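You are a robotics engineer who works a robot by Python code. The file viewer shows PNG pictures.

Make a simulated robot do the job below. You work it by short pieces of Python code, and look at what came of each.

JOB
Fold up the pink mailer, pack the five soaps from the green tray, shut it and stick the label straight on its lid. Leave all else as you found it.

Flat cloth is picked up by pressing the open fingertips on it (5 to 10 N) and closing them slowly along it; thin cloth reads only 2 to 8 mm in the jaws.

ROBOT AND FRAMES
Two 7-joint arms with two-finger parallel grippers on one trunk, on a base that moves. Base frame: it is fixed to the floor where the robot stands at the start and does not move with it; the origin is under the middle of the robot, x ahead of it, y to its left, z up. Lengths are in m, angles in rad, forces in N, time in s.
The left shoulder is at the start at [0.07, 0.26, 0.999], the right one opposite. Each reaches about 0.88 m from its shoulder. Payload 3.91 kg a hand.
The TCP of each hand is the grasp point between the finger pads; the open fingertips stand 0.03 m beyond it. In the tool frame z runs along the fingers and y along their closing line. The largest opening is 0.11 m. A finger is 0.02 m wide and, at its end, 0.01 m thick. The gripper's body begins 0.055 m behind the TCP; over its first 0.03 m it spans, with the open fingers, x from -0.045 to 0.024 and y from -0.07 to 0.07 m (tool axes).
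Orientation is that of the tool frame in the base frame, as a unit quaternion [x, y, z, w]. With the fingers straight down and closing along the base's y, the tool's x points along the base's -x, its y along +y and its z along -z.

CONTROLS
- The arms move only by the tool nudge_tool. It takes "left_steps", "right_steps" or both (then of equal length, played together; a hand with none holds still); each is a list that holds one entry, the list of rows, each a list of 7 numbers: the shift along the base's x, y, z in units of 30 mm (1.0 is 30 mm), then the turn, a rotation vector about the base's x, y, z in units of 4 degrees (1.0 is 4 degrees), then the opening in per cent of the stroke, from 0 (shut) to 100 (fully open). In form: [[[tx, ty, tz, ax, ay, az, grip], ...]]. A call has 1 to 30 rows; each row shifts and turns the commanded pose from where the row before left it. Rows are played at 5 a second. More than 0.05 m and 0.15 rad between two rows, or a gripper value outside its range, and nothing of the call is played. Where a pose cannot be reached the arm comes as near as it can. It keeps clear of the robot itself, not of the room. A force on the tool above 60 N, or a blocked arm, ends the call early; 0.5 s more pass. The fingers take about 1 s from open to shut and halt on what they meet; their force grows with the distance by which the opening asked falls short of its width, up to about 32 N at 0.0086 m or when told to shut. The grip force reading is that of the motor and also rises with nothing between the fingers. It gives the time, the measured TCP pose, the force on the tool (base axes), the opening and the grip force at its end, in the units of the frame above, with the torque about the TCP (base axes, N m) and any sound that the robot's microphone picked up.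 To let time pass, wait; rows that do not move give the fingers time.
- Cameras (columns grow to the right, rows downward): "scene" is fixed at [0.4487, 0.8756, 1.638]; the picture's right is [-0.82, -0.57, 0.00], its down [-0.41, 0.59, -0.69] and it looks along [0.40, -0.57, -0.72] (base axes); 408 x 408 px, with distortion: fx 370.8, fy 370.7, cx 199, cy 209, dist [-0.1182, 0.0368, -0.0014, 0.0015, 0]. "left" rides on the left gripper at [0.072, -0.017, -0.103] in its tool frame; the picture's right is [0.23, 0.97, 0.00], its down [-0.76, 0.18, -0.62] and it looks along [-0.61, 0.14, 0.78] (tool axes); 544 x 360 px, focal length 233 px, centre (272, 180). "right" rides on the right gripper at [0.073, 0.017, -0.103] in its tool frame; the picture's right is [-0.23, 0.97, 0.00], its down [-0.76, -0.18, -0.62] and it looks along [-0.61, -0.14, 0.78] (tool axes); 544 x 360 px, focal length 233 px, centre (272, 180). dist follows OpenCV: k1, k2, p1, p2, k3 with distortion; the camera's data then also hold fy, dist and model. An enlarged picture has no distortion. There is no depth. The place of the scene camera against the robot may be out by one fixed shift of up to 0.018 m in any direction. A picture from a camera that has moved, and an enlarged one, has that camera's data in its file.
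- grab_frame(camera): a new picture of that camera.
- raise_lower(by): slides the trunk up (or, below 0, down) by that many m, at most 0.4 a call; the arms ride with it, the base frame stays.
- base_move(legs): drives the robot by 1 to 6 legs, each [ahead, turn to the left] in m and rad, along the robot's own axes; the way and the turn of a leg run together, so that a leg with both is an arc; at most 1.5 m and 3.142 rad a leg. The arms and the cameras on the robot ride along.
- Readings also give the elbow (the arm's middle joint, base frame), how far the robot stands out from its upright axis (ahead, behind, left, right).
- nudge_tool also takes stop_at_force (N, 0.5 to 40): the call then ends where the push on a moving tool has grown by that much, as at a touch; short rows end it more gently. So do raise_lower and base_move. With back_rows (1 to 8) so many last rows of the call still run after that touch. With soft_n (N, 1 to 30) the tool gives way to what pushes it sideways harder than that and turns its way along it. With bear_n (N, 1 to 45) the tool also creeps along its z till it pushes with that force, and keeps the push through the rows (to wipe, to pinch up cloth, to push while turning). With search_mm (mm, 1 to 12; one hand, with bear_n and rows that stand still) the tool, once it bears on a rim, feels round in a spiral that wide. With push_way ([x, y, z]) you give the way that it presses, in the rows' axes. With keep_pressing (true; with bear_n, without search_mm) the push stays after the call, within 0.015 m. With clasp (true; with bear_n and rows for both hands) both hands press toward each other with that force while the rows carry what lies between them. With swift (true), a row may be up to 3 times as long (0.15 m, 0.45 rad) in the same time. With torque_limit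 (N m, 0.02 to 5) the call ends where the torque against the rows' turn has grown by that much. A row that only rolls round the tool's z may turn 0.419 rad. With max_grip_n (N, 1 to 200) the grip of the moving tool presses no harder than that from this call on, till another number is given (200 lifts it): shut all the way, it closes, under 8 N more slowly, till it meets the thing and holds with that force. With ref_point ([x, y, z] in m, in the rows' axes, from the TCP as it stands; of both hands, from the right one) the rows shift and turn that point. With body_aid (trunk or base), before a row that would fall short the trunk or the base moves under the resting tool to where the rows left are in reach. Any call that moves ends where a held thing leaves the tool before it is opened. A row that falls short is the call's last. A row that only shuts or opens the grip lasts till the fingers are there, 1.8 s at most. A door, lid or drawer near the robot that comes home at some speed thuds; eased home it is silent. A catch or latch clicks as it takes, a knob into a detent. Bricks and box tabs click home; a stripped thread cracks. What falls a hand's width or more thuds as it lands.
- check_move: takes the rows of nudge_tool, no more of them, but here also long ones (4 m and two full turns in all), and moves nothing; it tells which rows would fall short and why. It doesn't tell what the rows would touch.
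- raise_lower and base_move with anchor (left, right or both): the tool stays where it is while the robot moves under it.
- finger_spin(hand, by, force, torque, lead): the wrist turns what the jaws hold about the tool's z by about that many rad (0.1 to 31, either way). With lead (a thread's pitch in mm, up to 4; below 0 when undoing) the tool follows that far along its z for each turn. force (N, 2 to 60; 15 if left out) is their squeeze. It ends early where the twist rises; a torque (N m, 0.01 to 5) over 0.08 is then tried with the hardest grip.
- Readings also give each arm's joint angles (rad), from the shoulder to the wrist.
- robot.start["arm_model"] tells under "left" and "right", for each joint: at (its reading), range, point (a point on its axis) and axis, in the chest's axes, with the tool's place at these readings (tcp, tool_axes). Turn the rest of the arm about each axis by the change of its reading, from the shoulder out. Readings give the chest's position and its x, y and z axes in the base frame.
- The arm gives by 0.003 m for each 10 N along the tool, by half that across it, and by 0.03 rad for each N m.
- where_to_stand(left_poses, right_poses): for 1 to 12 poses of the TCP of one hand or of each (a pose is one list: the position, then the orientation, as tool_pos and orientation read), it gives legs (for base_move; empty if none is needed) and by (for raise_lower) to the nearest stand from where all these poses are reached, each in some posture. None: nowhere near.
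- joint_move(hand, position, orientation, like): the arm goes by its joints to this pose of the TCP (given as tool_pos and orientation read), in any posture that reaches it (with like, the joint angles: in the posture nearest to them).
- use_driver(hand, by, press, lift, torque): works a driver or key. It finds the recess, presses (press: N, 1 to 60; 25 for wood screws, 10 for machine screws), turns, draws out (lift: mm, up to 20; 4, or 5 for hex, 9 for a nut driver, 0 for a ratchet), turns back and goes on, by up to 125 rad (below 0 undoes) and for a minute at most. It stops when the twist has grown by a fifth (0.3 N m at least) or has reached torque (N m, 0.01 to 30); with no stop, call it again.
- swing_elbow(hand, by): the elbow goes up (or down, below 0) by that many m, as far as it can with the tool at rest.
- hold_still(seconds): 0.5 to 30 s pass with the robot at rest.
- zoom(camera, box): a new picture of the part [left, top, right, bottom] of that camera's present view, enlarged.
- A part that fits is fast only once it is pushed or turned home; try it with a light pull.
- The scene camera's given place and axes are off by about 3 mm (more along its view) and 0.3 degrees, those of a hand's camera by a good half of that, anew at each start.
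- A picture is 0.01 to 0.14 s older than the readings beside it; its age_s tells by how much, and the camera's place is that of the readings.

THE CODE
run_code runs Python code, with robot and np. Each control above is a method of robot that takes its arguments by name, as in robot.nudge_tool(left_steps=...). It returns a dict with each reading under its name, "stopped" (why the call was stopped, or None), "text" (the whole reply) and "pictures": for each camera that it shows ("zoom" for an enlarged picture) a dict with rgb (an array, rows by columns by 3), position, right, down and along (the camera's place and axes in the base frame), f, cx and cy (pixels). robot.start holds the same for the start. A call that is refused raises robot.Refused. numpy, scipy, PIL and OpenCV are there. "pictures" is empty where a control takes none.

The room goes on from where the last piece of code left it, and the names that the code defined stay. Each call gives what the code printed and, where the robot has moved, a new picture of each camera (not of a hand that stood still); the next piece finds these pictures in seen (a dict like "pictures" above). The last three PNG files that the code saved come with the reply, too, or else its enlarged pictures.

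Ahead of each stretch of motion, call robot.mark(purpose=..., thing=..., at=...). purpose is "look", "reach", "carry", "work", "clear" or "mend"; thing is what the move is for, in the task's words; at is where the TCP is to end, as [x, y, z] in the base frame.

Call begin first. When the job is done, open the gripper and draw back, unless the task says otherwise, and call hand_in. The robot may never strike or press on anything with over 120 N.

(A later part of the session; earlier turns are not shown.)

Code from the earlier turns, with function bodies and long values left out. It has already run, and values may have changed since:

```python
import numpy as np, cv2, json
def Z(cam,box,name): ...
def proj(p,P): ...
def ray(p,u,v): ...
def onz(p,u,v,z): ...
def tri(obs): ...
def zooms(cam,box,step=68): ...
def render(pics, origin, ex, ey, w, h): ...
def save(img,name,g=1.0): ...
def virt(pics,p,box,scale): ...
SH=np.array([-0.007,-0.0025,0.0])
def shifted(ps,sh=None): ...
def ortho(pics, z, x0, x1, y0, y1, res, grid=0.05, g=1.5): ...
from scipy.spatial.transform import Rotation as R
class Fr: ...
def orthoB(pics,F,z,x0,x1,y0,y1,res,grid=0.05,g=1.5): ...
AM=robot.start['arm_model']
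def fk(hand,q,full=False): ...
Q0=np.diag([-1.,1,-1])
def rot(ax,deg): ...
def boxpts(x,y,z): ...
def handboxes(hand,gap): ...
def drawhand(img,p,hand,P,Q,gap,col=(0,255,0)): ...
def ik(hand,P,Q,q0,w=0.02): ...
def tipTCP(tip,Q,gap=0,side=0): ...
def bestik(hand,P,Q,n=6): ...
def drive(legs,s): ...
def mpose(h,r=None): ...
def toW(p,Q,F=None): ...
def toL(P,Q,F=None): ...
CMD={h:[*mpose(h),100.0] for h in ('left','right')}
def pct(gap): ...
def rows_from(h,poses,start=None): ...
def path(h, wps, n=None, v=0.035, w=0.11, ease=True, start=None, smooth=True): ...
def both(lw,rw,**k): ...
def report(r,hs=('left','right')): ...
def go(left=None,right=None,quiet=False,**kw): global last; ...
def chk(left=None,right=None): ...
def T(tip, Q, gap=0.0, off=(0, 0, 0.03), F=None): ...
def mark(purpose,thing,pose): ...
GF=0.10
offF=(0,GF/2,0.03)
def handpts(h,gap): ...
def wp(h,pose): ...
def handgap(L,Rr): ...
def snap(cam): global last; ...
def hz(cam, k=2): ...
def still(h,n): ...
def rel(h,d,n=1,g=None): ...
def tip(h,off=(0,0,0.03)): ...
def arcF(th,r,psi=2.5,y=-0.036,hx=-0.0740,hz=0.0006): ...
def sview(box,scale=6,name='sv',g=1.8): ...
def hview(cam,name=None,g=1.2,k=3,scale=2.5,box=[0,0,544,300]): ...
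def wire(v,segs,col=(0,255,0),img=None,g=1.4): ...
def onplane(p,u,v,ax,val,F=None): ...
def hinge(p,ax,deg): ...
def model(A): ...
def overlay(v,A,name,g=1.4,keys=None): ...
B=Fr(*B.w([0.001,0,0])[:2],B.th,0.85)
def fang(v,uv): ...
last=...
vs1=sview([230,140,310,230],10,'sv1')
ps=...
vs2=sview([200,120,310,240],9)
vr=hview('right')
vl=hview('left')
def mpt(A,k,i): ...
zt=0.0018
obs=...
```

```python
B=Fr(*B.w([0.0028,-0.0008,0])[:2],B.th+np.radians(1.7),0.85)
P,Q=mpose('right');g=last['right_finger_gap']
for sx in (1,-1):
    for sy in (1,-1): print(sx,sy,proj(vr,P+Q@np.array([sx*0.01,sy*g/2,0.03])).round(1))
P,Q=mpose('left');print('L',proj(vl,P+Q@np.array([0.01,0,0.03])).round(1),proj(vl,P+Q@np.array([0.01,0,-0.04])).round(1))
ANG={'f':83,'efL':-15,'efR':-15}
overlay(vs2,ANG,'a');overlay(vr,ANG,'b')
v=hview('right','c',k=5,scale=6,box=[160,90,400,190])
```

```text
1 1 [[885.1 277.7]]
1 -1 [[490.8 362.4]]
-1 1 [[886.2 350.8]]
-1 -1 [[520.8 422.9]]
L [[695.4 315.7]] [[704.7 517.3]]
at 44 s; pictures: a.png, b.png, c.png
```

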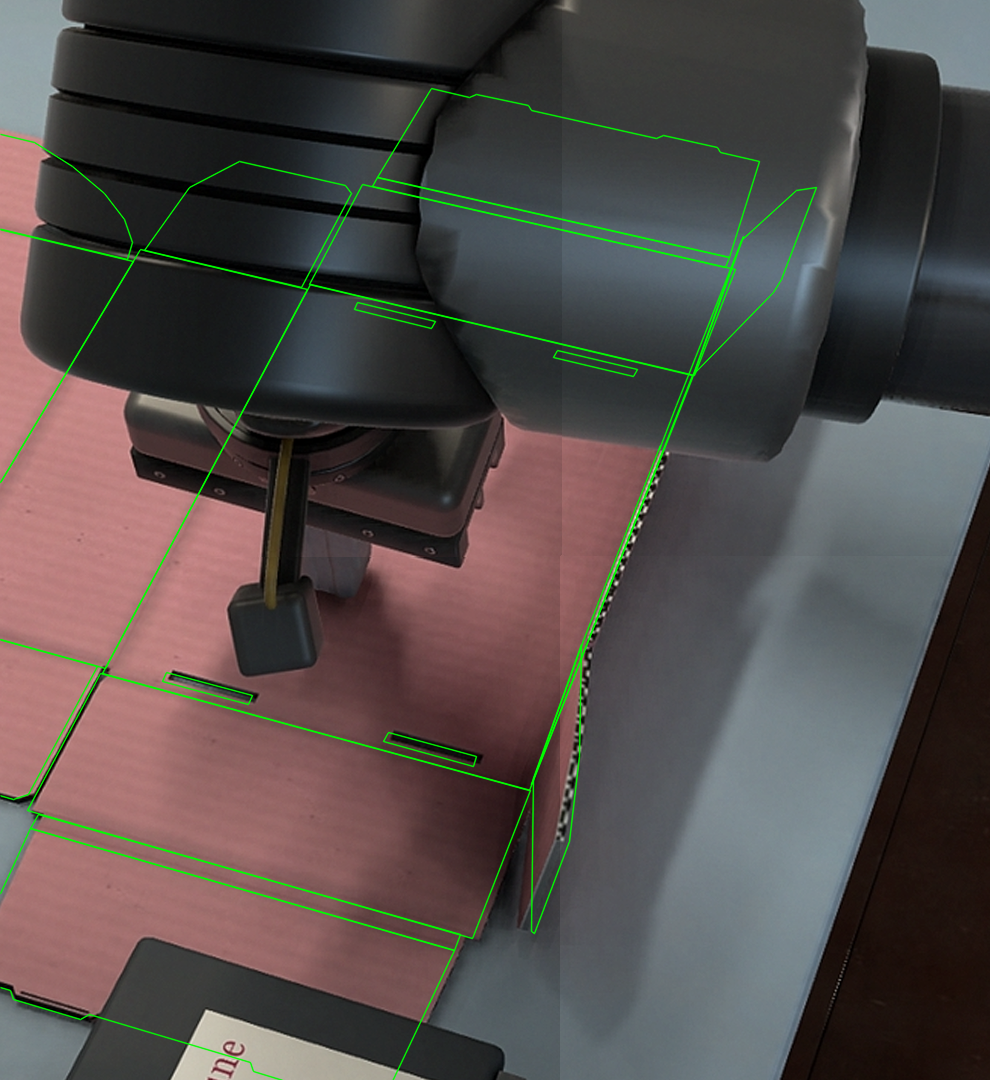

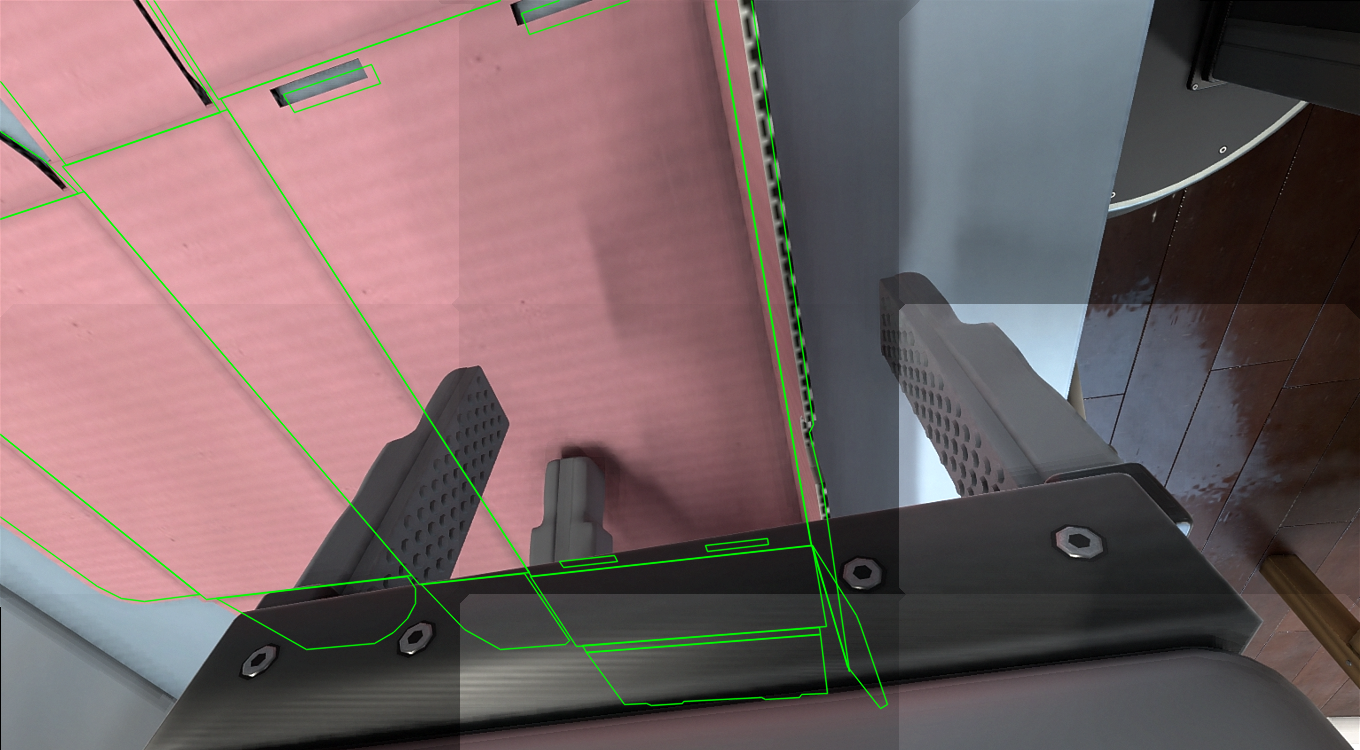

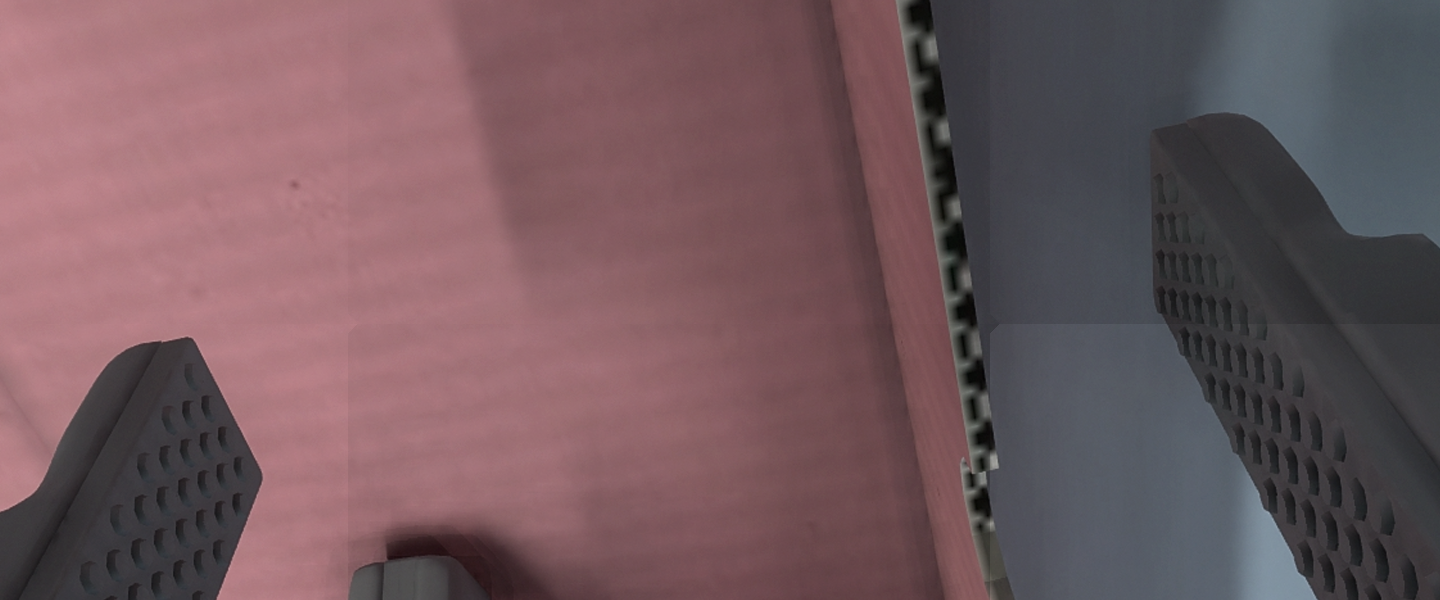

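```python
SH=np.array([-0.0055,-0.0022,0.0])
CAMOFF={'right':(0.002,0.0),'left':(0.0011,0.0)}
def hview(cam,name=None,g=1.2,k=3,scale=2.5,box=[0,0,544,300]):
    zs=hz(cam,k);o=CAMOFF[cam]
    zs=[dict(p,position=p['position']+p['right']*o[0]+p['down']*o[1]) for p in zs]
    p=dict(zs[0],f=233.4,cx=272.,cy=180.)
    v=virt(zs,p,box,scale);v['tiles']=zs
    if name!='-': save(v['rgb'],name or cam,g)
    return v
ea=np.degrees(np.arctan2(0.020,0.059));print(ea)
nE=rot('z',-ea)@np.array([1.,0,0]);eE=rot('z',-ea)@np.array([0,1.,0])
cE=np.array([0.279,-0.104,0])+(np.array([0.259,-0.163,0])-np.array([0.279,-0.104,0]))*0.58
HB=np.array([0.0745,0,0.0003])
def lidpose(th,al,d,gap=GF,z0=-0.0004,offy=None):
    # far finger's pad tip d inside the slanted rim, tool leaning al from the lid's normal, lid at th
    Ql=rot(eE,al)@rot('z',90-ea)@Q0
    p=cE-nE*d+[0,0,z0]
    Rl=rot('y',-th)
    return T(HB+Rl@(p-HB),Rl@Ql,gap,(0,-gap/2 if offy is None else offy,0.03))
p0=lidpose(0,2.5,-0.006)
print(toL(*p0[:2]))
up=T([-0.095,-0.04,0.085],rot('y',-4)@rot('z',90)@Q0,GF,offF)
mid=T([0.02,-0.08,0.09],rot('z',85)@Q0,GF,offF)
pa=lidpose(0,2.5,-0.007,z0=0.012)
Rp=path('right',[up,mid,pa]);print(len(Rp),[round(handgap(CMD['left'],b),3) for b in Rp])
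seq=Rp+[p0]+[lidpose(t,2.5+t*1.2,0.004) for t in (0,10,20,30,40,50,60,72)]+[lidpose(t,90,0.03,0.003,z0=0) for t in (72,90,110,125,140)]
chk(None,seq)
print(B.l(last['chest position']))
```

```text
18.725787845272563
(array([ 0.22701348, -0.12452966,  0.03175242]), array([[-3.21039281e-01, -9.46164483e-01, -4.13104335e-02],
       [-9.47065879e-01,  3.20733723e-01,  1.40035368e-02],
       [-1.18622884e-17,  4.36193874e-02, -9.99048222e-01]]))
12 [np.float64(0.058), np.float64(0.069), np.float64(0.079), np.float64(0.089), np.float64(0.098), np.float64(0.104), np.float64(0.113), np.float64(0.125), np.float64(0.138), np.float64(0.157), np.float64(0.172), np.float64(0.179)]
right hand would fall short: row 10, 11, 12, 13, 14, 15, 16, 17, 26 (row 10: joint 3 at its end (1 is at the shoulder); short by 0.012 m and 0.017 rad; the last pose is in reach with the trunk moved by 0.05 m; with body_aid the robot looks for a place from which the rows are in reach)
[-0.4926332  0.0096863  0.3778   ]
at 44 s; pictures: scene
```

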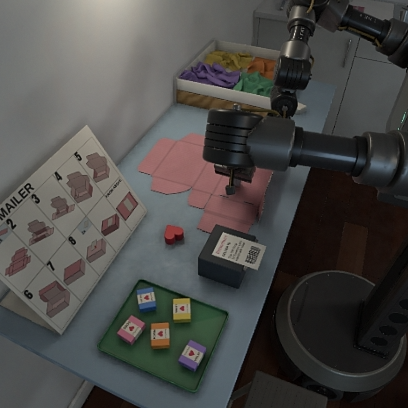

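```python
def chest(r=None):
    r=r or last
    return np.array(r['chest position']),np.array(r['chest axes']).T
def jac(hand,q):
    P,Q,pts,axs=fk(hand,q,True)
    return P,Q,np.vstack([np.cross(axs,P-pts).T,axs.T])
def ik2(hand,P,Q,q,it=40,cen=0.15):
    rg=np.array(AM[hand]['range']);mid=rg.mean(1);half=(rg[:,1]-rg[:,0])/2;q=np.array(q,float)
    for i in range(it):
        p,r_,J=jac(hand,q)
        e=np.r_[P-p,R.from_matrix(Q@r_.T).as_rotvec()*0.3];J=J*np.array([1,1,1,.3,.3,.3])[:,None]
        u=(q-mid)/half;z=-cen*u**7*(i<it-10)
        free=np.ones(7)
        for _ in range(3):
            Jf=J*free;Ji=Jf.T@np.linalg.inv(Jf@Jf.T+1e-5*np.eye(6))
            dq=Ji@e+(np.eye(7)-Ji@Jf)@(z*free)
            bad=((q+dq>rg[:,1])&(q>rg[:,1]-1e-3)|(q+dq<rg[:,0])&(q<rg[:,0]+1e-3))&(free>0)
            if not bad.any():break
            free[bad]=0
        m=np.abs(dq).max()
        if m>0.2:dq*=0.2/m
        q=np.clip(q+dq,rg[:,0],rg[:,1])
    p,r_=fk(hand,q)
    return q,np.linalg.norm(P-p),R.from_matrix(Q@r_.T).magnitude()
def simp(hand,ps,d=(0,0,0),q=None,show=False):
    c,Rc=chest();c=c+Rc@np.array(d,float);q=np.array(last[hand+'_joint angles']) if q is None else q
    rg=np.array(AM[hand]['range']);worst=0;mm=9
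    for i,(P,Q,g) in enumerate(ps):
        q,e,er=ik2(hand,Rc.T@(P-c),Rc.T@Q,q,25)
        m=np.minimum(q-rg[:,0],rg[:,1]-q);worst=max(worst,e+er*0.1);mm=min(mm,m.min())
        if show: print(i,q.round(2),round(e,4),round(er,3))
    return round(worst,4),round(mm,3),q
for dx in (0,0.03,0.05):
    for dz in (-0.12,-0.06,0,0.05):
        print(dx,dz,simp('right',seq,(dx,0,dz))[:2],simp('left',[CMD['left']],(dx,0,dz))[:2])
_=simp('right',seq,(0.04,0,0),show=True)
```

```text
0 -0.12 (np.float64(0.0516), np.float64(0.0)) (np.float64(0.0), np.float64(0.638))
0 -0.06 (np.float64(0.052), np.float64(0.0)) (np.float64(0.0), np.float64(0.619))
0 0 (np.float64(0.0562), np.float64(0.0)) (np.float64(0.0), np.float64(0.598))
0 0.05 (np.float64(0.0646), np.float64(0.0)) (np.float64(0.0), np.float64(0.584))
0.03 -0.12 (np.float64(0.0794), np.float64(0.0)) (np.float64(0.0), np.float64(0.525))
0.03 -0.06 (np.float64(0.0687), np.float64(0.0)) (np.float64(0.0), np.float64(0.57))
0.03 0 (np.float64(0.041), np.float64(0.0)) (np.float64(0.0), np.float64(0.599))
0.03 0.05 (np.float64(0.0312), np.float64(0.0)) (np.float64(0.0), np.float64(0.584))
0.05 -0.12 (np.float64(0.0975), np.float64(0.0)) (np.float64(0.0), np.float64(0.45))
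0.05 -0.06 (np.float64(0.0871), np.float64(0.0)) (np.float64(0.0), np.float64(0.496))
0.05 0 (np.float64(0.0571), np.float64(0.0)) (np.float64(0.0), np.float64(0.573))
0.05 0.05 (np.float64(0.0201), np.float64(0.0)) (np.float64(0.0), np.float64(0.584))
0 [ 1.88  0.01 -1.97  2.07 -1.11  0.02  2.  ] 0.0 0.0
1 [ 1.89  0.04 -1.96  2.04 -1.12  0.07  1.93] 0.0 0.0
2 [ 1.88  0.09 -1.97  1.95 -1.12  0.11  1.84] 0.0 0.0
3 [ 1.87  0.12 -1.99  1.83 -1.13  0.17  1.71] 0.0 0.0
4 [ 1.85  0.13 -2.01  1.69 -1.14  0.23  1.59] 0.0 0.0
5 [ 1.84  0.12 -2.02  1.55 -1.16  0.28  1.51] 0.0 0.0
6 [ 1.81  0.1  -2.04  1.41 -1.17  0.32  1.43] 0.0 0.0
7 [ 1.76  0.07 -2.06  1.23 -1.18  0.36  1.34] 0.0 0.0
8 [ 1.71  0.01 -2.09  1.02 -1.2   0.41  1.24] 0.0 0.0
9 [ 1.63 -0.08 -2.16  0.71 -1.22  0.52  1.11] 0.0 0.0
10 [ 1.59 -0.19 -2.45  0.51 -1.07  0.79  1.16] 0.0 0.0
11 [ 1.57 -0.21 -2.57  0.47 -0.97  0.89  1.24] 0.0034 0.009
12 [ 1.53 -0.22 -2.57  0.43 -0.98  0.89  1.23] 0.0043 0.012
13 [ 1.55 -0.2  -2.5   0.49 -1.02  0.81  1.21] 0.0 0.0
14 [ 1.62 -0.14 -2.37  0.55 -1.1   0.8   1.13] 0.0 0.0
15 [ 1.68 -0.06 -2.24  0.65 -1.17  0.77  1.08] 0.0 0.0
16 [ 1.75  0.03 -2.15  0.8  -1.19  0.75  1.08] 0.0 0.0
17 [ 1.81  0.11 -2.1   0.96 -1.18  0.76  1.1 ] 0.0 0.0
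18 [ 1.87  0.19 -2.07  1.11 -1.17  0.78  1.13] 0.0 0.0
19 [ 1.91  0.26 -2.04  1.24 -1.15  0.8   1.15] 0.0 0.0
20 [ 1.96  0.33 -2.02  1.4  -1.14  0.82  1.16] 0.0 0.0
21 [ 1.87  0.2  -2.12  1.13 -1.14  0.92  1.01] 0.0 0.0
22 [ 1.88  0.49 -1.85  1.78 -1.06  0.34  1.33] 0.0 0.0
23 [ 1.87  0.59 -1.82  2.3  -1.04 -0.22  1.58] 0.0 0.0
24 [ 2.18  0.24 -2.57  2.51 -0.35 -0.8   1.6 ] 0.0104 0.014
25 [ 1.45  0.67 -2.2   2.51  0.1  -1.36  0.38] 0.0476 0.014
at 44 s; pictures: none, as the robot has not moved
```

```python
GL=0.108
def lidp(th,al,p,gam,gap,grip=None):
    e=rot('z',-gam)@np.array([0,1.,0]);Ql=rot(e,al)@rot('z',90-gam)@Q0;Rl=rot('y',-th)
    P,Q,g=T(HB+Rl@(np.array(p,float)-HB),Rl@Ql,gap,(0,-gap/2,0.03))
    return (P,Q,g if grip is None else grip)
pin=np.array([0.235,-0.128,-0.001])
seq=[lidpose(0,2.5,-0.007,GL,z0=0.012),lidpose(0,2.5,-0.007,GL)]+[lidpose(t,2.5+t*1.2,0.004,GL) for t in (0,10,20,30,40,50)]+[lidp(62,80,cE-nE*0.015,30,0.06),lidp(72,90,pin,60,0.02)]+[lidp(t,90,pin,60,0.003) for t in (72,90,110,125,140)]
print(simp('right',Rp[:8]+seq,(0.05,0,0),show=True)[:2])
Rp=path('right',[T([-0.097,-0.04,0.080],rot('y',-4)@rot('z',90)@Q0,GF,offF),T([-0.04,-0.06,0.095],rot('z',87)@Q0,GF,offF)])
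mark('reach','dust flap of the pink mailer',seq[0])
r=go(None,Rp)
last=r=robot.base_move(legs=[[0.05,0.0]],anchor='left');report(r)
print(B.l(last['chest position']),tip('left'))
```

```text
0 [ 1.88 -0.   -1.96  2.11 -1.11  0.01  2.04] 0.0 0.0
1 [ 1.89  0.04 -1.96  2.07 -1.12  0.06  1.97] 0.0 0.0
2 [ 1.88  0.08 -1.97  1.99 -1.12  0.1   1.87] 0.0 0.0
3 [ 1.87  0.12 -1.98  1.87 -1.13  0.15  1.75] 0.0 0.0
4 [ 1.86  0.13 -2.    1.74 -1.14  0.21  1.63] 0.0 0.0
5 [ 1.84  0.13 -2.02  1.6  -1.15  0.26  1.54] 0.0 0.0
6 [ 1.81  0.11 -2.03  1.46 -1.16  0.3   1.47] 0.0 0.0
7 [ 1.77  0.08 -2.05  1.29 -1.18  0.34  1.38] 0.0 0.0
8 [ 1.57 -0.18 -2.4   0.51 -1.11  0.74  1.15] 0.0 0.0
9 [ 1.55 -0.19 -2.43  0.5  -1.07  0.75  1.17] 0.0 0.0
10 [ 1.55 -0.15 -2.26  0.56 -1.17  0.59  1.11] 0.0 0.0
11 [ 1.62 -0.07 -2.17  0.65 -1.21  0.6   1.09] 0.0 0.0
12 [ 1.69  0.01 -2.11  0.79 -1.21  0.63  1.11] 0.0 0.0
13 [ 1.76  0.09 -2.08  0.93 -1.2   0.66  1.14] 0.0 0.0
14 [ 1.82  0.16 -2.05  1.07 -1.18  0.7   1.17] 0.0 0.0
15 [ 1.87  0.23 -2.03  1.21 -1.16  0.73  1.19] 0.0 0.0
16 [ 1.82  0.38 -1.94  1.25 -1.08  0.83  1.17] 0.0 0.0
17 [ 1.47  0.69 -1.6   1.44 -0.76  0.81  1.19] 0.0 0.0
18 [ 1.46  0.66 -1.6   1.39 -0.78  0.83  1.16] 0.0 0.0
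19 [ 1.39  0.86 -1.5   1.8  -0.66  0.49  1.07] 0.0 0.0
20 [ 1.26  1.02 -1.47  2.13 -0.5   0.16  0.82] 0.0 0.0
21 [ 1.08  1.11 -1.47  2.29 -0.32 -0.04  0.49] 0.0 0.0
22 [ 0.83  1.15 -1.48  2.35 -0.07 -0.13  0.02] 0.0 0.0
(np.float64(0.0), np.float64(0.137))
R tcp [ 0.0116 -0.0635  0.1251] err mm [ 1.7 -0.9  0.1] rot err [-0.   0.  -0.4] F [-0.7  0.2  0.1] T [ 0.    0.01 -0.02] gap 0.1007 0.1 q [ 1.92  0.07 -2.09  1.7  -1.04  0.28  1.64]
   None ['t: 45.4', "right joints allow a turn about the tool's z of: [1.396, -4.712]"]
L tcp [0.0168 0.0534 0.0335] err mm [ 2.  -0.5 -0.2] rot err [-0.2 -0.1  0.2] F [ 3.   1.5 15.2] T [-0.03 -0.12 -0.02] gap 0.0002 25.0 q [ 1.68  0.37 -2.16  1.95 -0.58 -0.08  1.49]
R tcp [ 0.0619 -0.0667  0.1265] err mm [52.  -4.1  1.5] rot err [-0.   0.  -0.4] F [-0.2 -0.4  1.1] T [-0.    0.03 -0.04] gap 0.1007 0.2 q [ 1.92  0.07 -2.09  1.7  -1.04  0.28  1.64]
   None ['t: 46.9']
[-0.43954039  0.0077569   0.3798    ] [0.01648841 0.04059751 0.00635883]
at 47 s; pictures: scene, right
```

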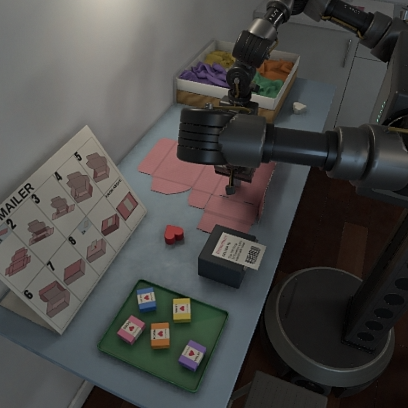

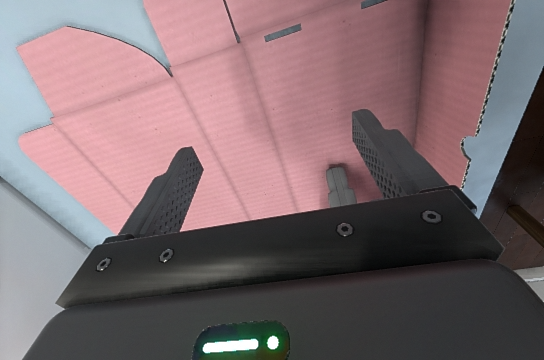

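```python
def sync(h): CMD[h][0],CMD[h][1]=mpose(h)
sync('right');sync('left')
pa=lidpose(0,2.5,-0.008,GL,z0=0.008)
Rp=path('right',[lidpose(0,2.5,0.02,GL,z0=0.045),pa],v=0.03);chk(None,Rp+seq[1:])
r=go(None,Rp)
vr=hview('right');overlay(vr,ANG,'b')
save(orthoB(vr['tiles'],B,0.002,0.1,0.33,-0.22,0.0,0.0002,0.025,g=1.1),'o1')
offL=(0,-GL/2,0.03);print(tip('right',offL),cE)
```

```text
every row is in reach
R tcp [ 0.2256 -0.1233  0.0375] err mm [ 0.5  0.6 -2.8] rot err [-0.   0.   0.4] F [-0.1 -0.3  0.4] T [ 0.01  0.04 -0.02] gap 0.1055 0.0 q [ 1.58 -0.17 -2.44  0.57 -1.03  0.74  1.22]
   None ['t: 49.1', "right joints allow a turn about the tool's z of: [1.92, -4.363]"]
[ 0.27554409 -0.13984952  0.00516167] [ 0.2674  -0.13822  0.     ]
at 49 s; pictures: scene, right, right.png, b.png, o1.png
```

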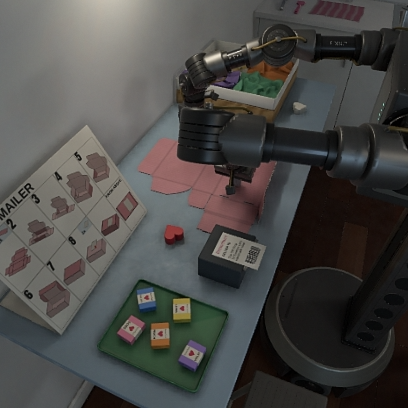

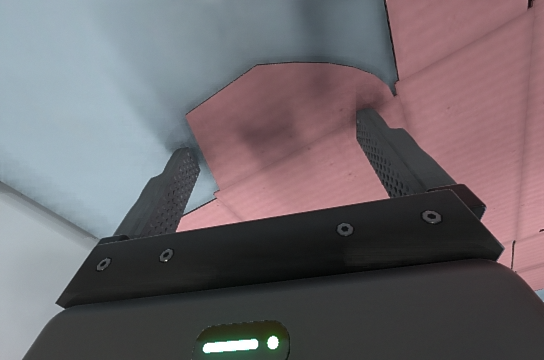

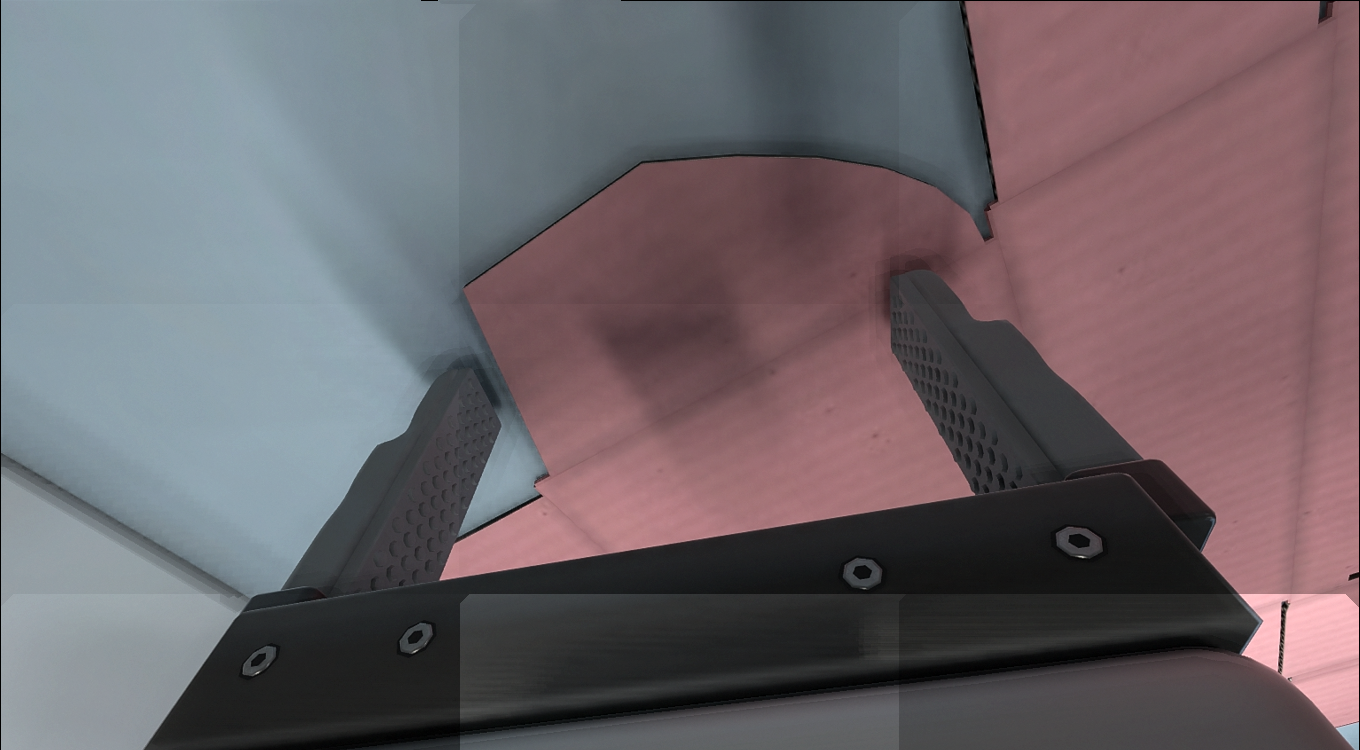

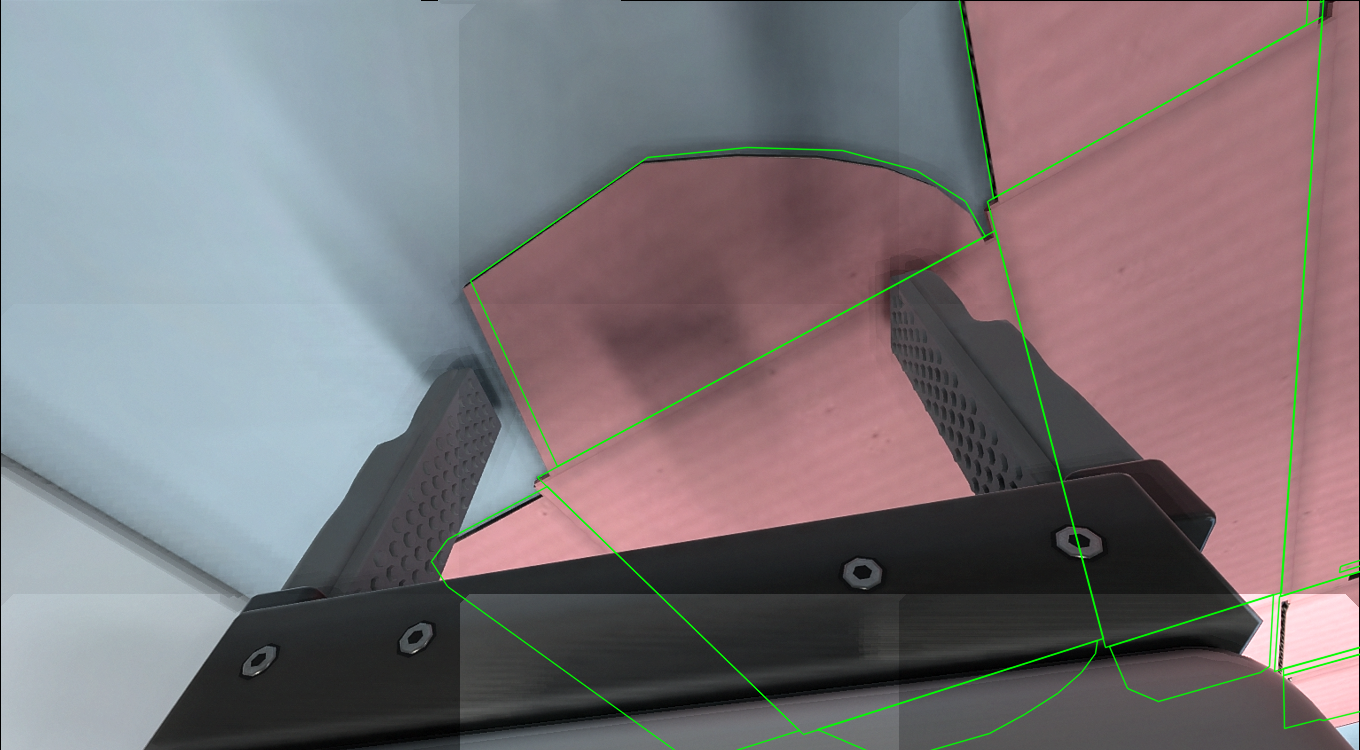

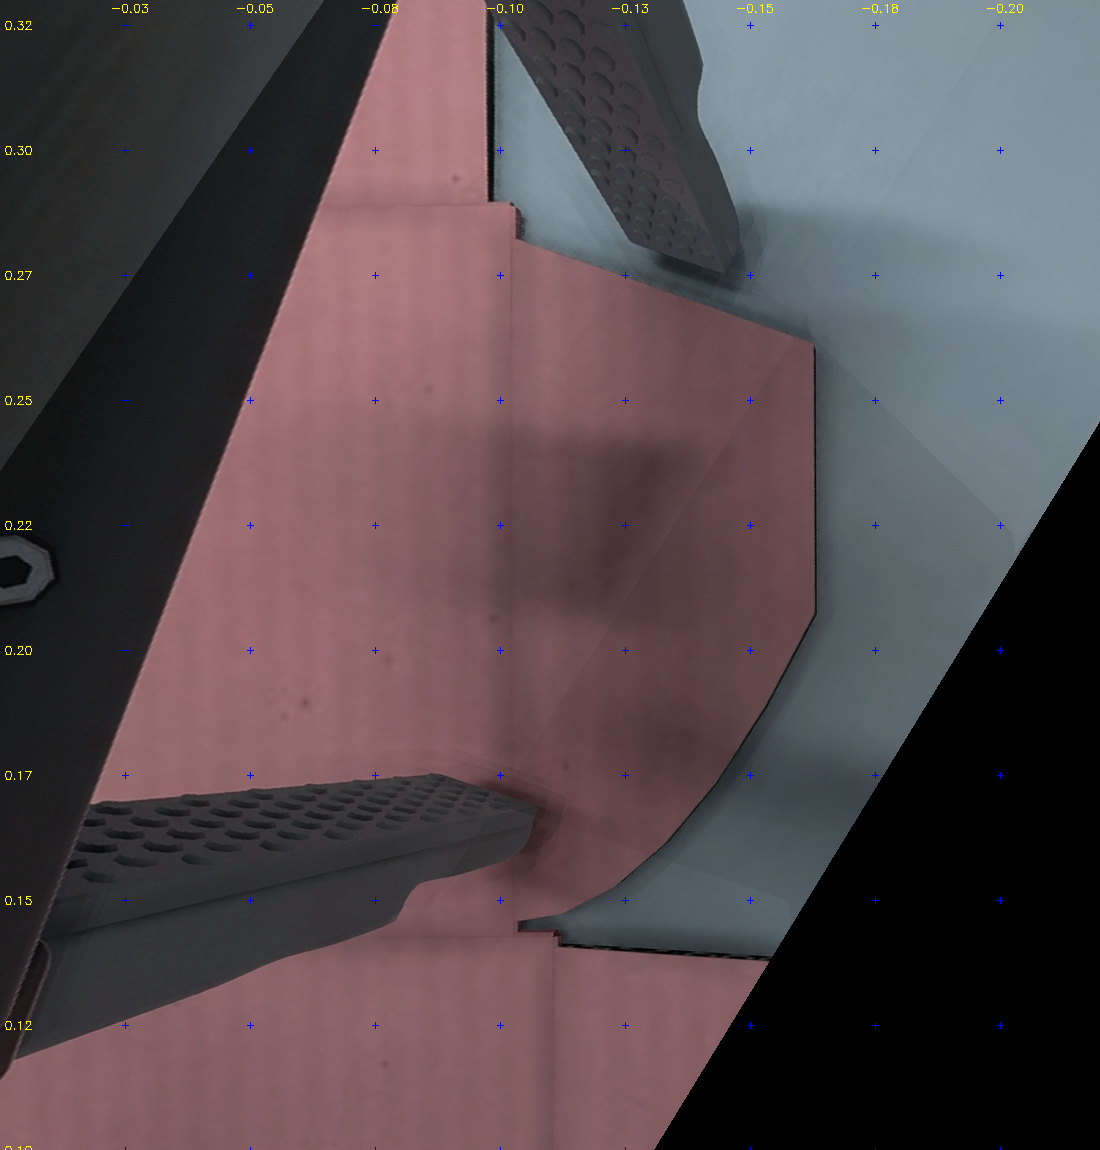

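```python
cE=cE+np.array([0.0027,0,0])
def padtip(h,side):
    return tip(h,(0,side*last[h+'_finger_gap']/2,0.03))
mark('work','back wall of the pink mailer',lidpose(0,2.5,0.003,GL))
r=go(None,rel('right',[0,0,-0.010],10),stop_at_force=2.5)
print(padtip('right',-1),(padtip('right',-1)-cE)@nE)
d=(padtip('right',-1)-cE)@nE
P,Q,g=CMD['right']
ps=[(P-B.R@nE*(d+0.004)*s,Q,g) for s in (0.3,0.55,0.75,0.9,1,1)]
r=go(None,ps);print(padtip('right',-1),(padtip('right',-1)-cE)@nE);report(last,['left'])
```

```text
R tcp [ 0.2238 -0.1229  0.0335] err mm [-1.3  1.   3.2] rot err [-0.1 -0.   0.3] F [-0.9  0.   0.1] T [-0.   -0.02 -0.01] gap 0.1055 0.0 q [ 1.57 -0.17 -2.43  0.57 -1.03  0.73  1.22]
   stopped in row 9 (right hand): the force on the tool changed by as much as was asked; the commanded pose now lies on the row's line, as far along as the tool got ['t: 51.5', "right joints allow a turn about the tool's z of: [1.92, -4.363]", "stopped in row 9 (right hand): the force on the tool changed by as much as was asked; the commanded pose now lies on the row's line, as far along as the tool got"]
[ 0.27259278 -0.13923536  0.00129251] 0.002686798496028716
R tcp [ 0.2187 -0.1206  0.0321] err mm [ 1.2  0.1 -1.4] rot err [-0.1 -0.4  0.3] F [ 2.8 -1.6  1.5] T [-0.04 -0.14 -0.04] gap 0.1062 2.4 q [ 1.58 -0.14 -2.37  0.63 -1.05  0.66  1.23]
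   None ['t: 52.7', "right joints allow a turn about the tool's z of: [2.094, -4.363]"]
[ 2.68024649e-01 -1.36999368e-01  1.62730725e-04] -0.002357364843891556
L tcp [0.0164 0.0535 0.0335] err mm [-0.4  0.1  0. ] rot err [-0.  -0.  -0.2] F [ 2.1  1.8 14.4] T [ 0.02 -0.07 -0.01] gap 0.0002 25.4 q [ 1.67  0.37 -2.16  1.95 -0.58 -0.08  1.49]
   None ['t: 52.7', "right joints allow a turn about the tool's z of: [2.094, -4.363]"]
at 53 s; pictures: scene, right
```

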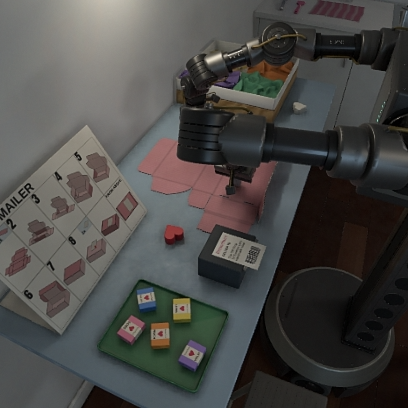

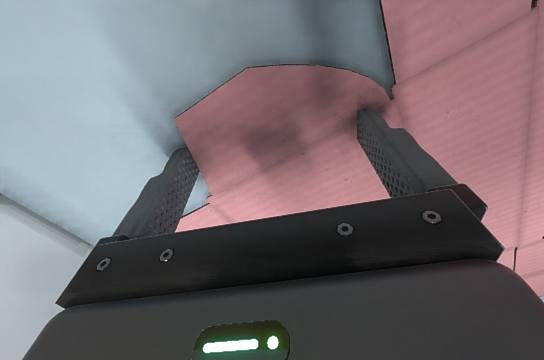

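```python
GL=0.1058
ref=lidpose(0,2.5,0.0033,GL,z0=0.0005)
dP=CMD['right'][0]-ref[0];print(dP@B.R)
G0=CMD['right'][2]
def LP(th,al,d): 
    P,Q,g=lidpose(th,al,d,GL,z0=0.0003);return (P+dP,Q,G0)
ps=[LP(0,2.5,0.0046),LP(0,2.5,0.0054)]+[LP(t,2.5+1.2*t,0.0056) for t in (1,3,6,9.5,13,16,16)]
mark('work','back wall of the pink mailer',ps[-1])
r=go(None,ps);print(padtip('right',-1));report(last,['left'])
vs=sview([130,80,310,240],5)
```

```text
[-0.00066427 -0.00012007  0.00072109]
R tcp [ 0.2107 -0.1236  0.0877] err mm [ 1.7  0.8 -1.4] rot err [-0.2 -0.1  0.3] F [-0.6 -0.7 -0.5] T [ 0.01  0.02 -0.03] gap 0.1055 0.1 q [ 1.69 -0.04 -2.24  0.77 -1.1   0.69  1.18]
   None ['t: 55.0', "right joints allow a turn about the tool's z of: [2.269, -4.538]"]
[ 0.2584303  -0.13556623  0.05217597]
L tcp [0.0162 0.0532 0.0339] err mm [-0.6 -0.2  0.4] rot err [-0.  -0.  -0.2] F [ 0.8  3.6 15.6] T [ 0.04  0.   -0.02] gap 0.0002 25.1 q [ 1.67  0.37 -2.16  1.95 -0.58 -0.08  1.49]
   None ['t: 55.0', "right joints allow a turn about the tool's z of: [2.269, -4.538]"]
at 55 s; pictures: scene, right, sv.png
```

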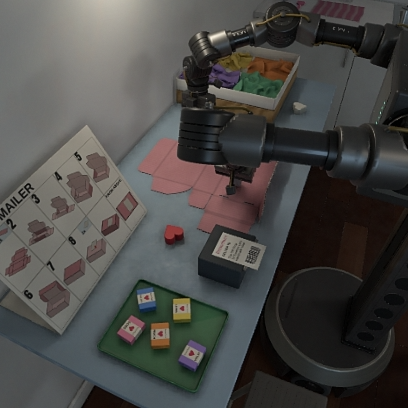

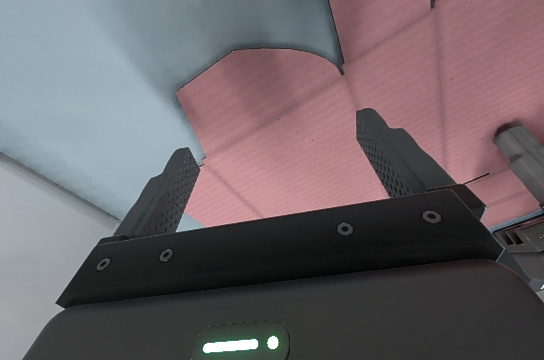

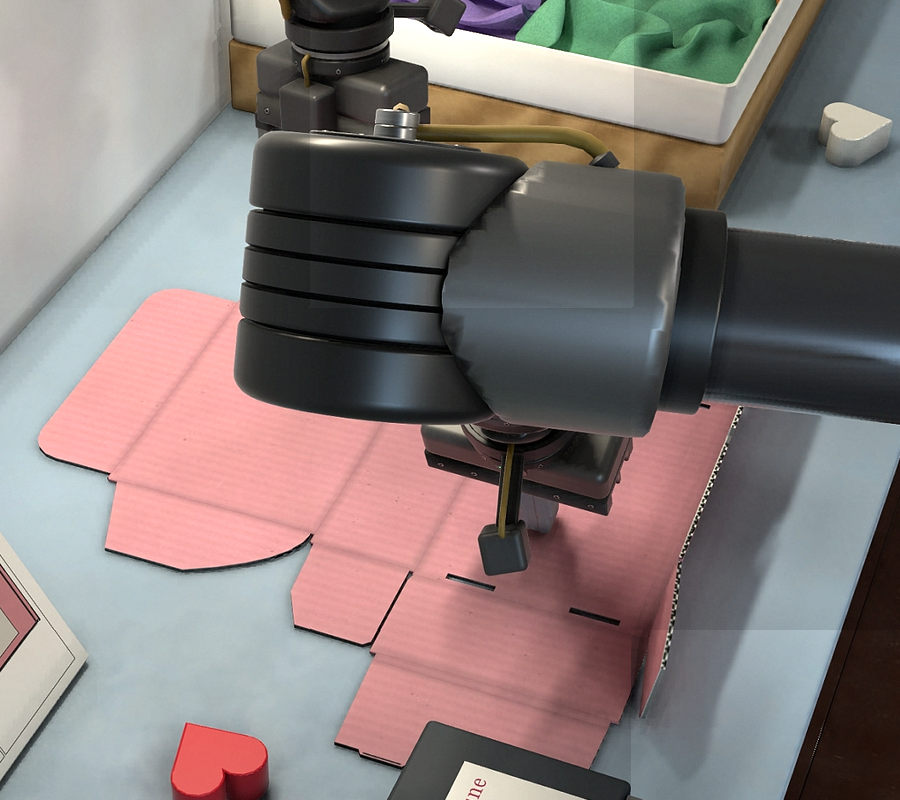

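```python
vr=hview('right','-');overlay(vr,ANG,'b');overlay(vs,ANG,'a')
save(orthoB(vr['tiles'],B,0.002,0.0,0.33,-0.22,0.08,0.0003,0.025,g=1.1),'o1')
```

```text
at 55 s; pictures: b.png, a.png, o1.png
```

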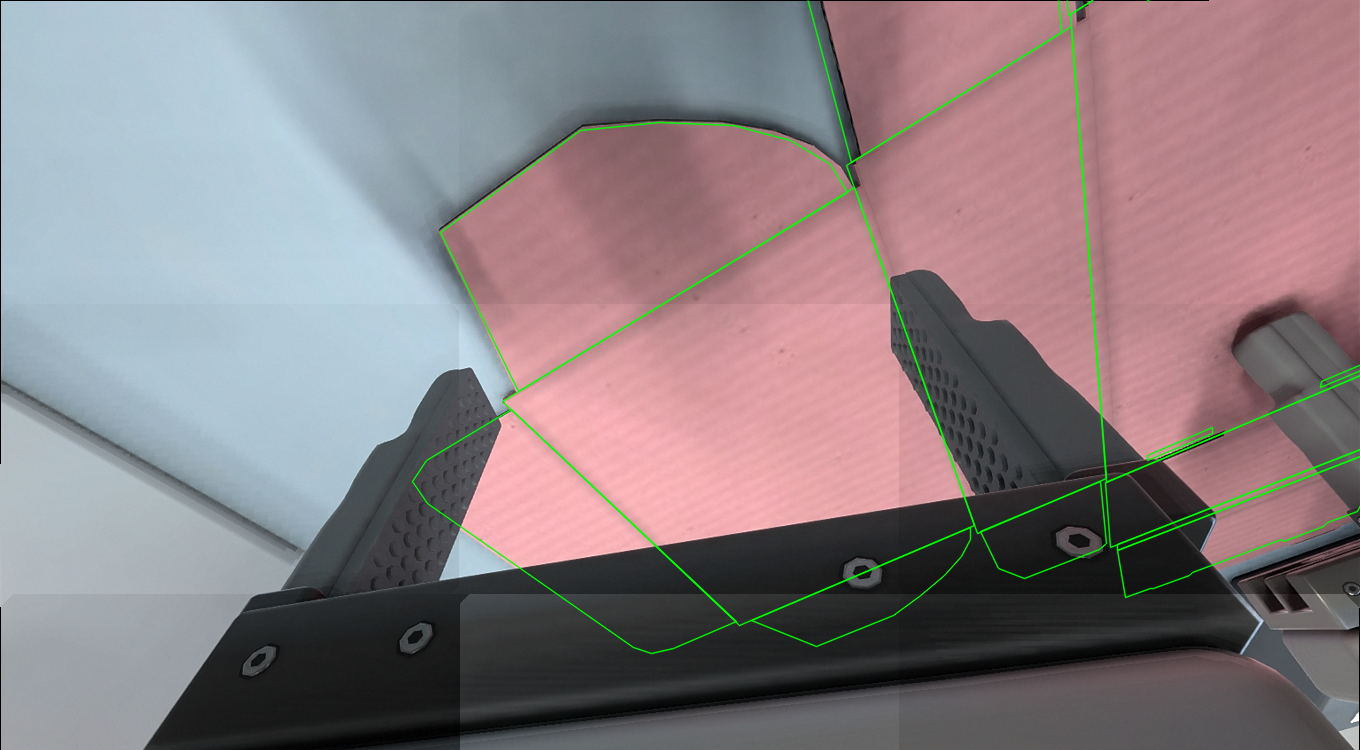

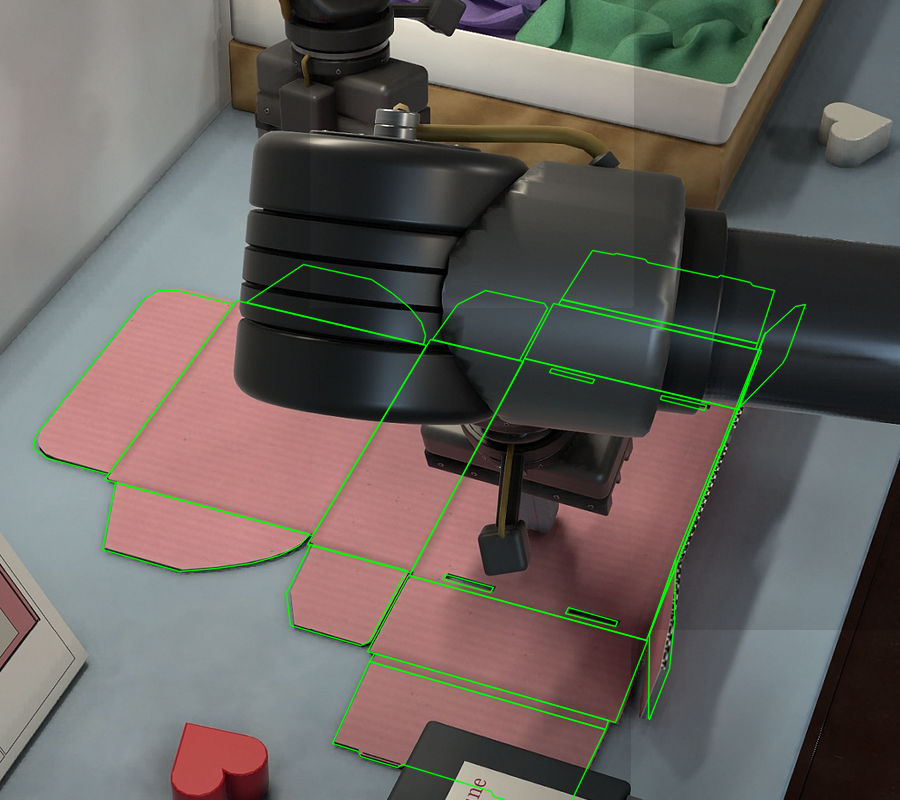

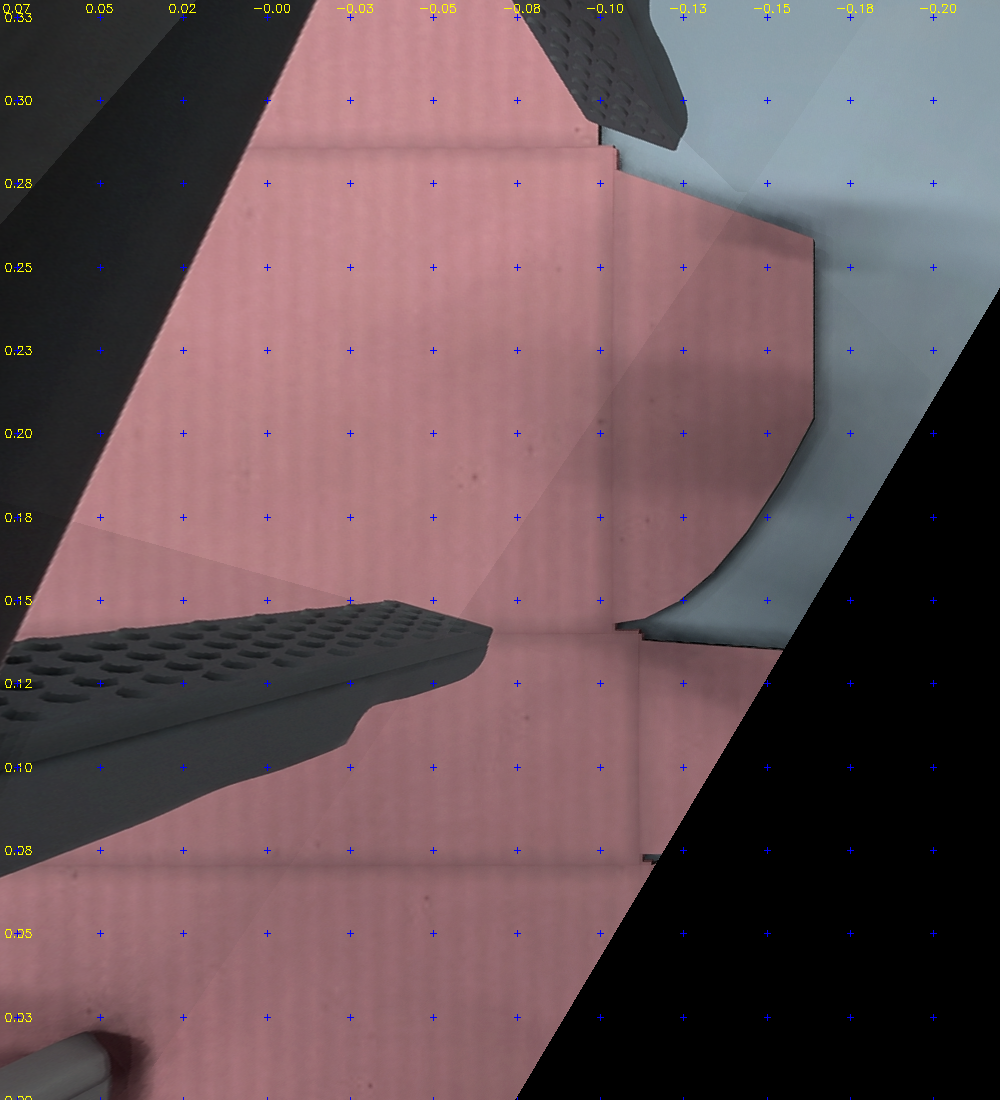

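```python
B=Fr(*B.w([-0.0012,0.0,0])[:2],B.th-np.radians(0.25),0.85)
cE=np.array([0.2674+0.0012,-0.1382,0]);dP=np.zeros(3)
def LP(th,al,d,z0=0.0): 
    P,Q,g=lidpose(th,al,d,GL,z0=z0);return (P+dP,Q,G0)
mark('mend','back wall of the pink mailer',LP(8,12,0.004))
ps=path('right',[LP(8,11,-0.005),LP(0,3,-0.005,0.006),LP(0,3,-0.004,0.0)],v=0.014)
r=go(None,ps);p=padtip('right',-1);print(p,(p-cE)@nE)
dz=-0.0012-p[2]
P,Q,g=CMD['right'];d=(p-cE)@nE
ps=[(P+B.R@(-nE*(d+0.001)*s+[0,0,dz]),Q,g) for s in (0.2,0.6,1,1)]
r=go(None,ps);p=padtip('right',-1);print(p,(p-cE)@nE)
```

```text
R tcp [ 0.2254 -0.1216  0.0325] err mm [ 1.6  1.5 -0.2] rot err [-0.2 -0.4 -0.1] F [-0.3 -1.2  1.9] T [-0.06 -0.17 -0.02] gap 0.1055 0.1 q [ 1.56 -0.18 -2.43  0.54 -1.05  0.74  1.2 ]
   None ['t: 56.7', "right joints allow a turn about the tool's z of: [1.92, -4.363]"]
[ 2.74073659e-01 -1.38138424e-01  2.15744502e-04] 0.0051641467447265475
R tcp [ 0.2206 -0.1209  0.0315] err mm [2.5 0.1 0.2] rot err [-0.1 -0.9  0.1] F [2.2 0.1 3.1] T [-0.1  -0.28  0.07] gap 0.1061 1.4 q [ 1.57 -0.14 -2.35  0.61 -1.07  0.65  1.21]
   None ['t: 57.6', "right joints allow a turn about the tool's z of: [2.094, -4.363]"]
[ 0.26977334 -0.13740537 -0.00044215] 0.0008561219977274417
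at 58 s; pictures: scene, right
```

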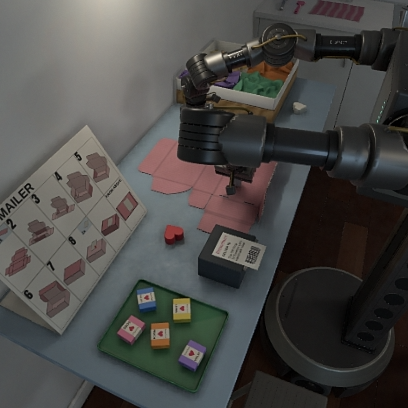

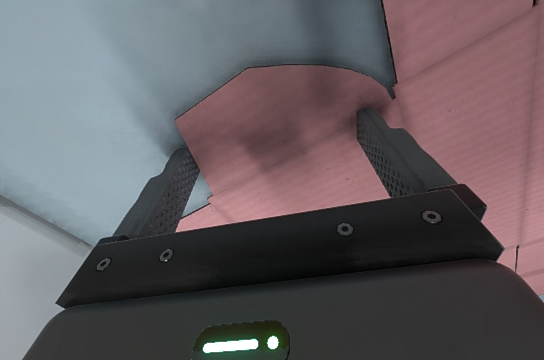

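```python
dP=np.zeros(3);ref=LP(0,3,0.0,0.0);dP=CMD['right'][0]-ref[0];print(dP@B.R)
ps=[LP(0,3,0.001),LP(0,3,0.002),LP(0,3,0.003),LP(0,3,0.003),LP(0,3,0.003)]+[LP(t,3+1.3*t,0.003) for t in (1,2.5,4.5,7,9,9)]
mark('work','back wall of the pink mailer',ps[-1])
pw=B.R@np.array([-0.89,0.45,-0.05]);pw/=np.linalg.norm(pw)
r=go(None,ps,bear_n=7,push_way=[float(v) for v in pw],keep_pressing=True);print(padtip('right',-1));report(last,['left'])
vs=sview([130,80,310,240],5)
```

```text
[-0.00204959  0.00069478 -0.00141574]
R tcp [ 0.2151 -0.1237  0.0627] err mm [ 1.1 -1.1 -1.3] rot err [-0.2 -0.7 -0.3] F [ 5.  -3.8  0.2] T [-0.16 -0.16 -0.17] gap 0.1065 3.9 q [ 1.64 -0.08 -2.28  0.69 -1.11  0.68  1.18]
   None ['t: 60.0', "right joints allow a turn about the tool's z of: [2.094, -4.538]"]
[ 0.26316386 -0.13814727  0.02784709]
L tcp [0.0158 0.0549 0.035 ] err mm [-1.9  1.5  1.5] rot err [ 0.4  0.2 -0.3] F [-2.9  3.1 14.3] T [ 0.07  0.05 -0.01] gap 0.0002 25.4 q [ 1.67  0.37 -2.16  1.95 -0.58 -0.08  1.49]
   None ['t: 60.0', "right joints allow a turn about the tool's z of: [2.094, -4.538]"]
at 60 s; pictures: scene, right, sv.png
```

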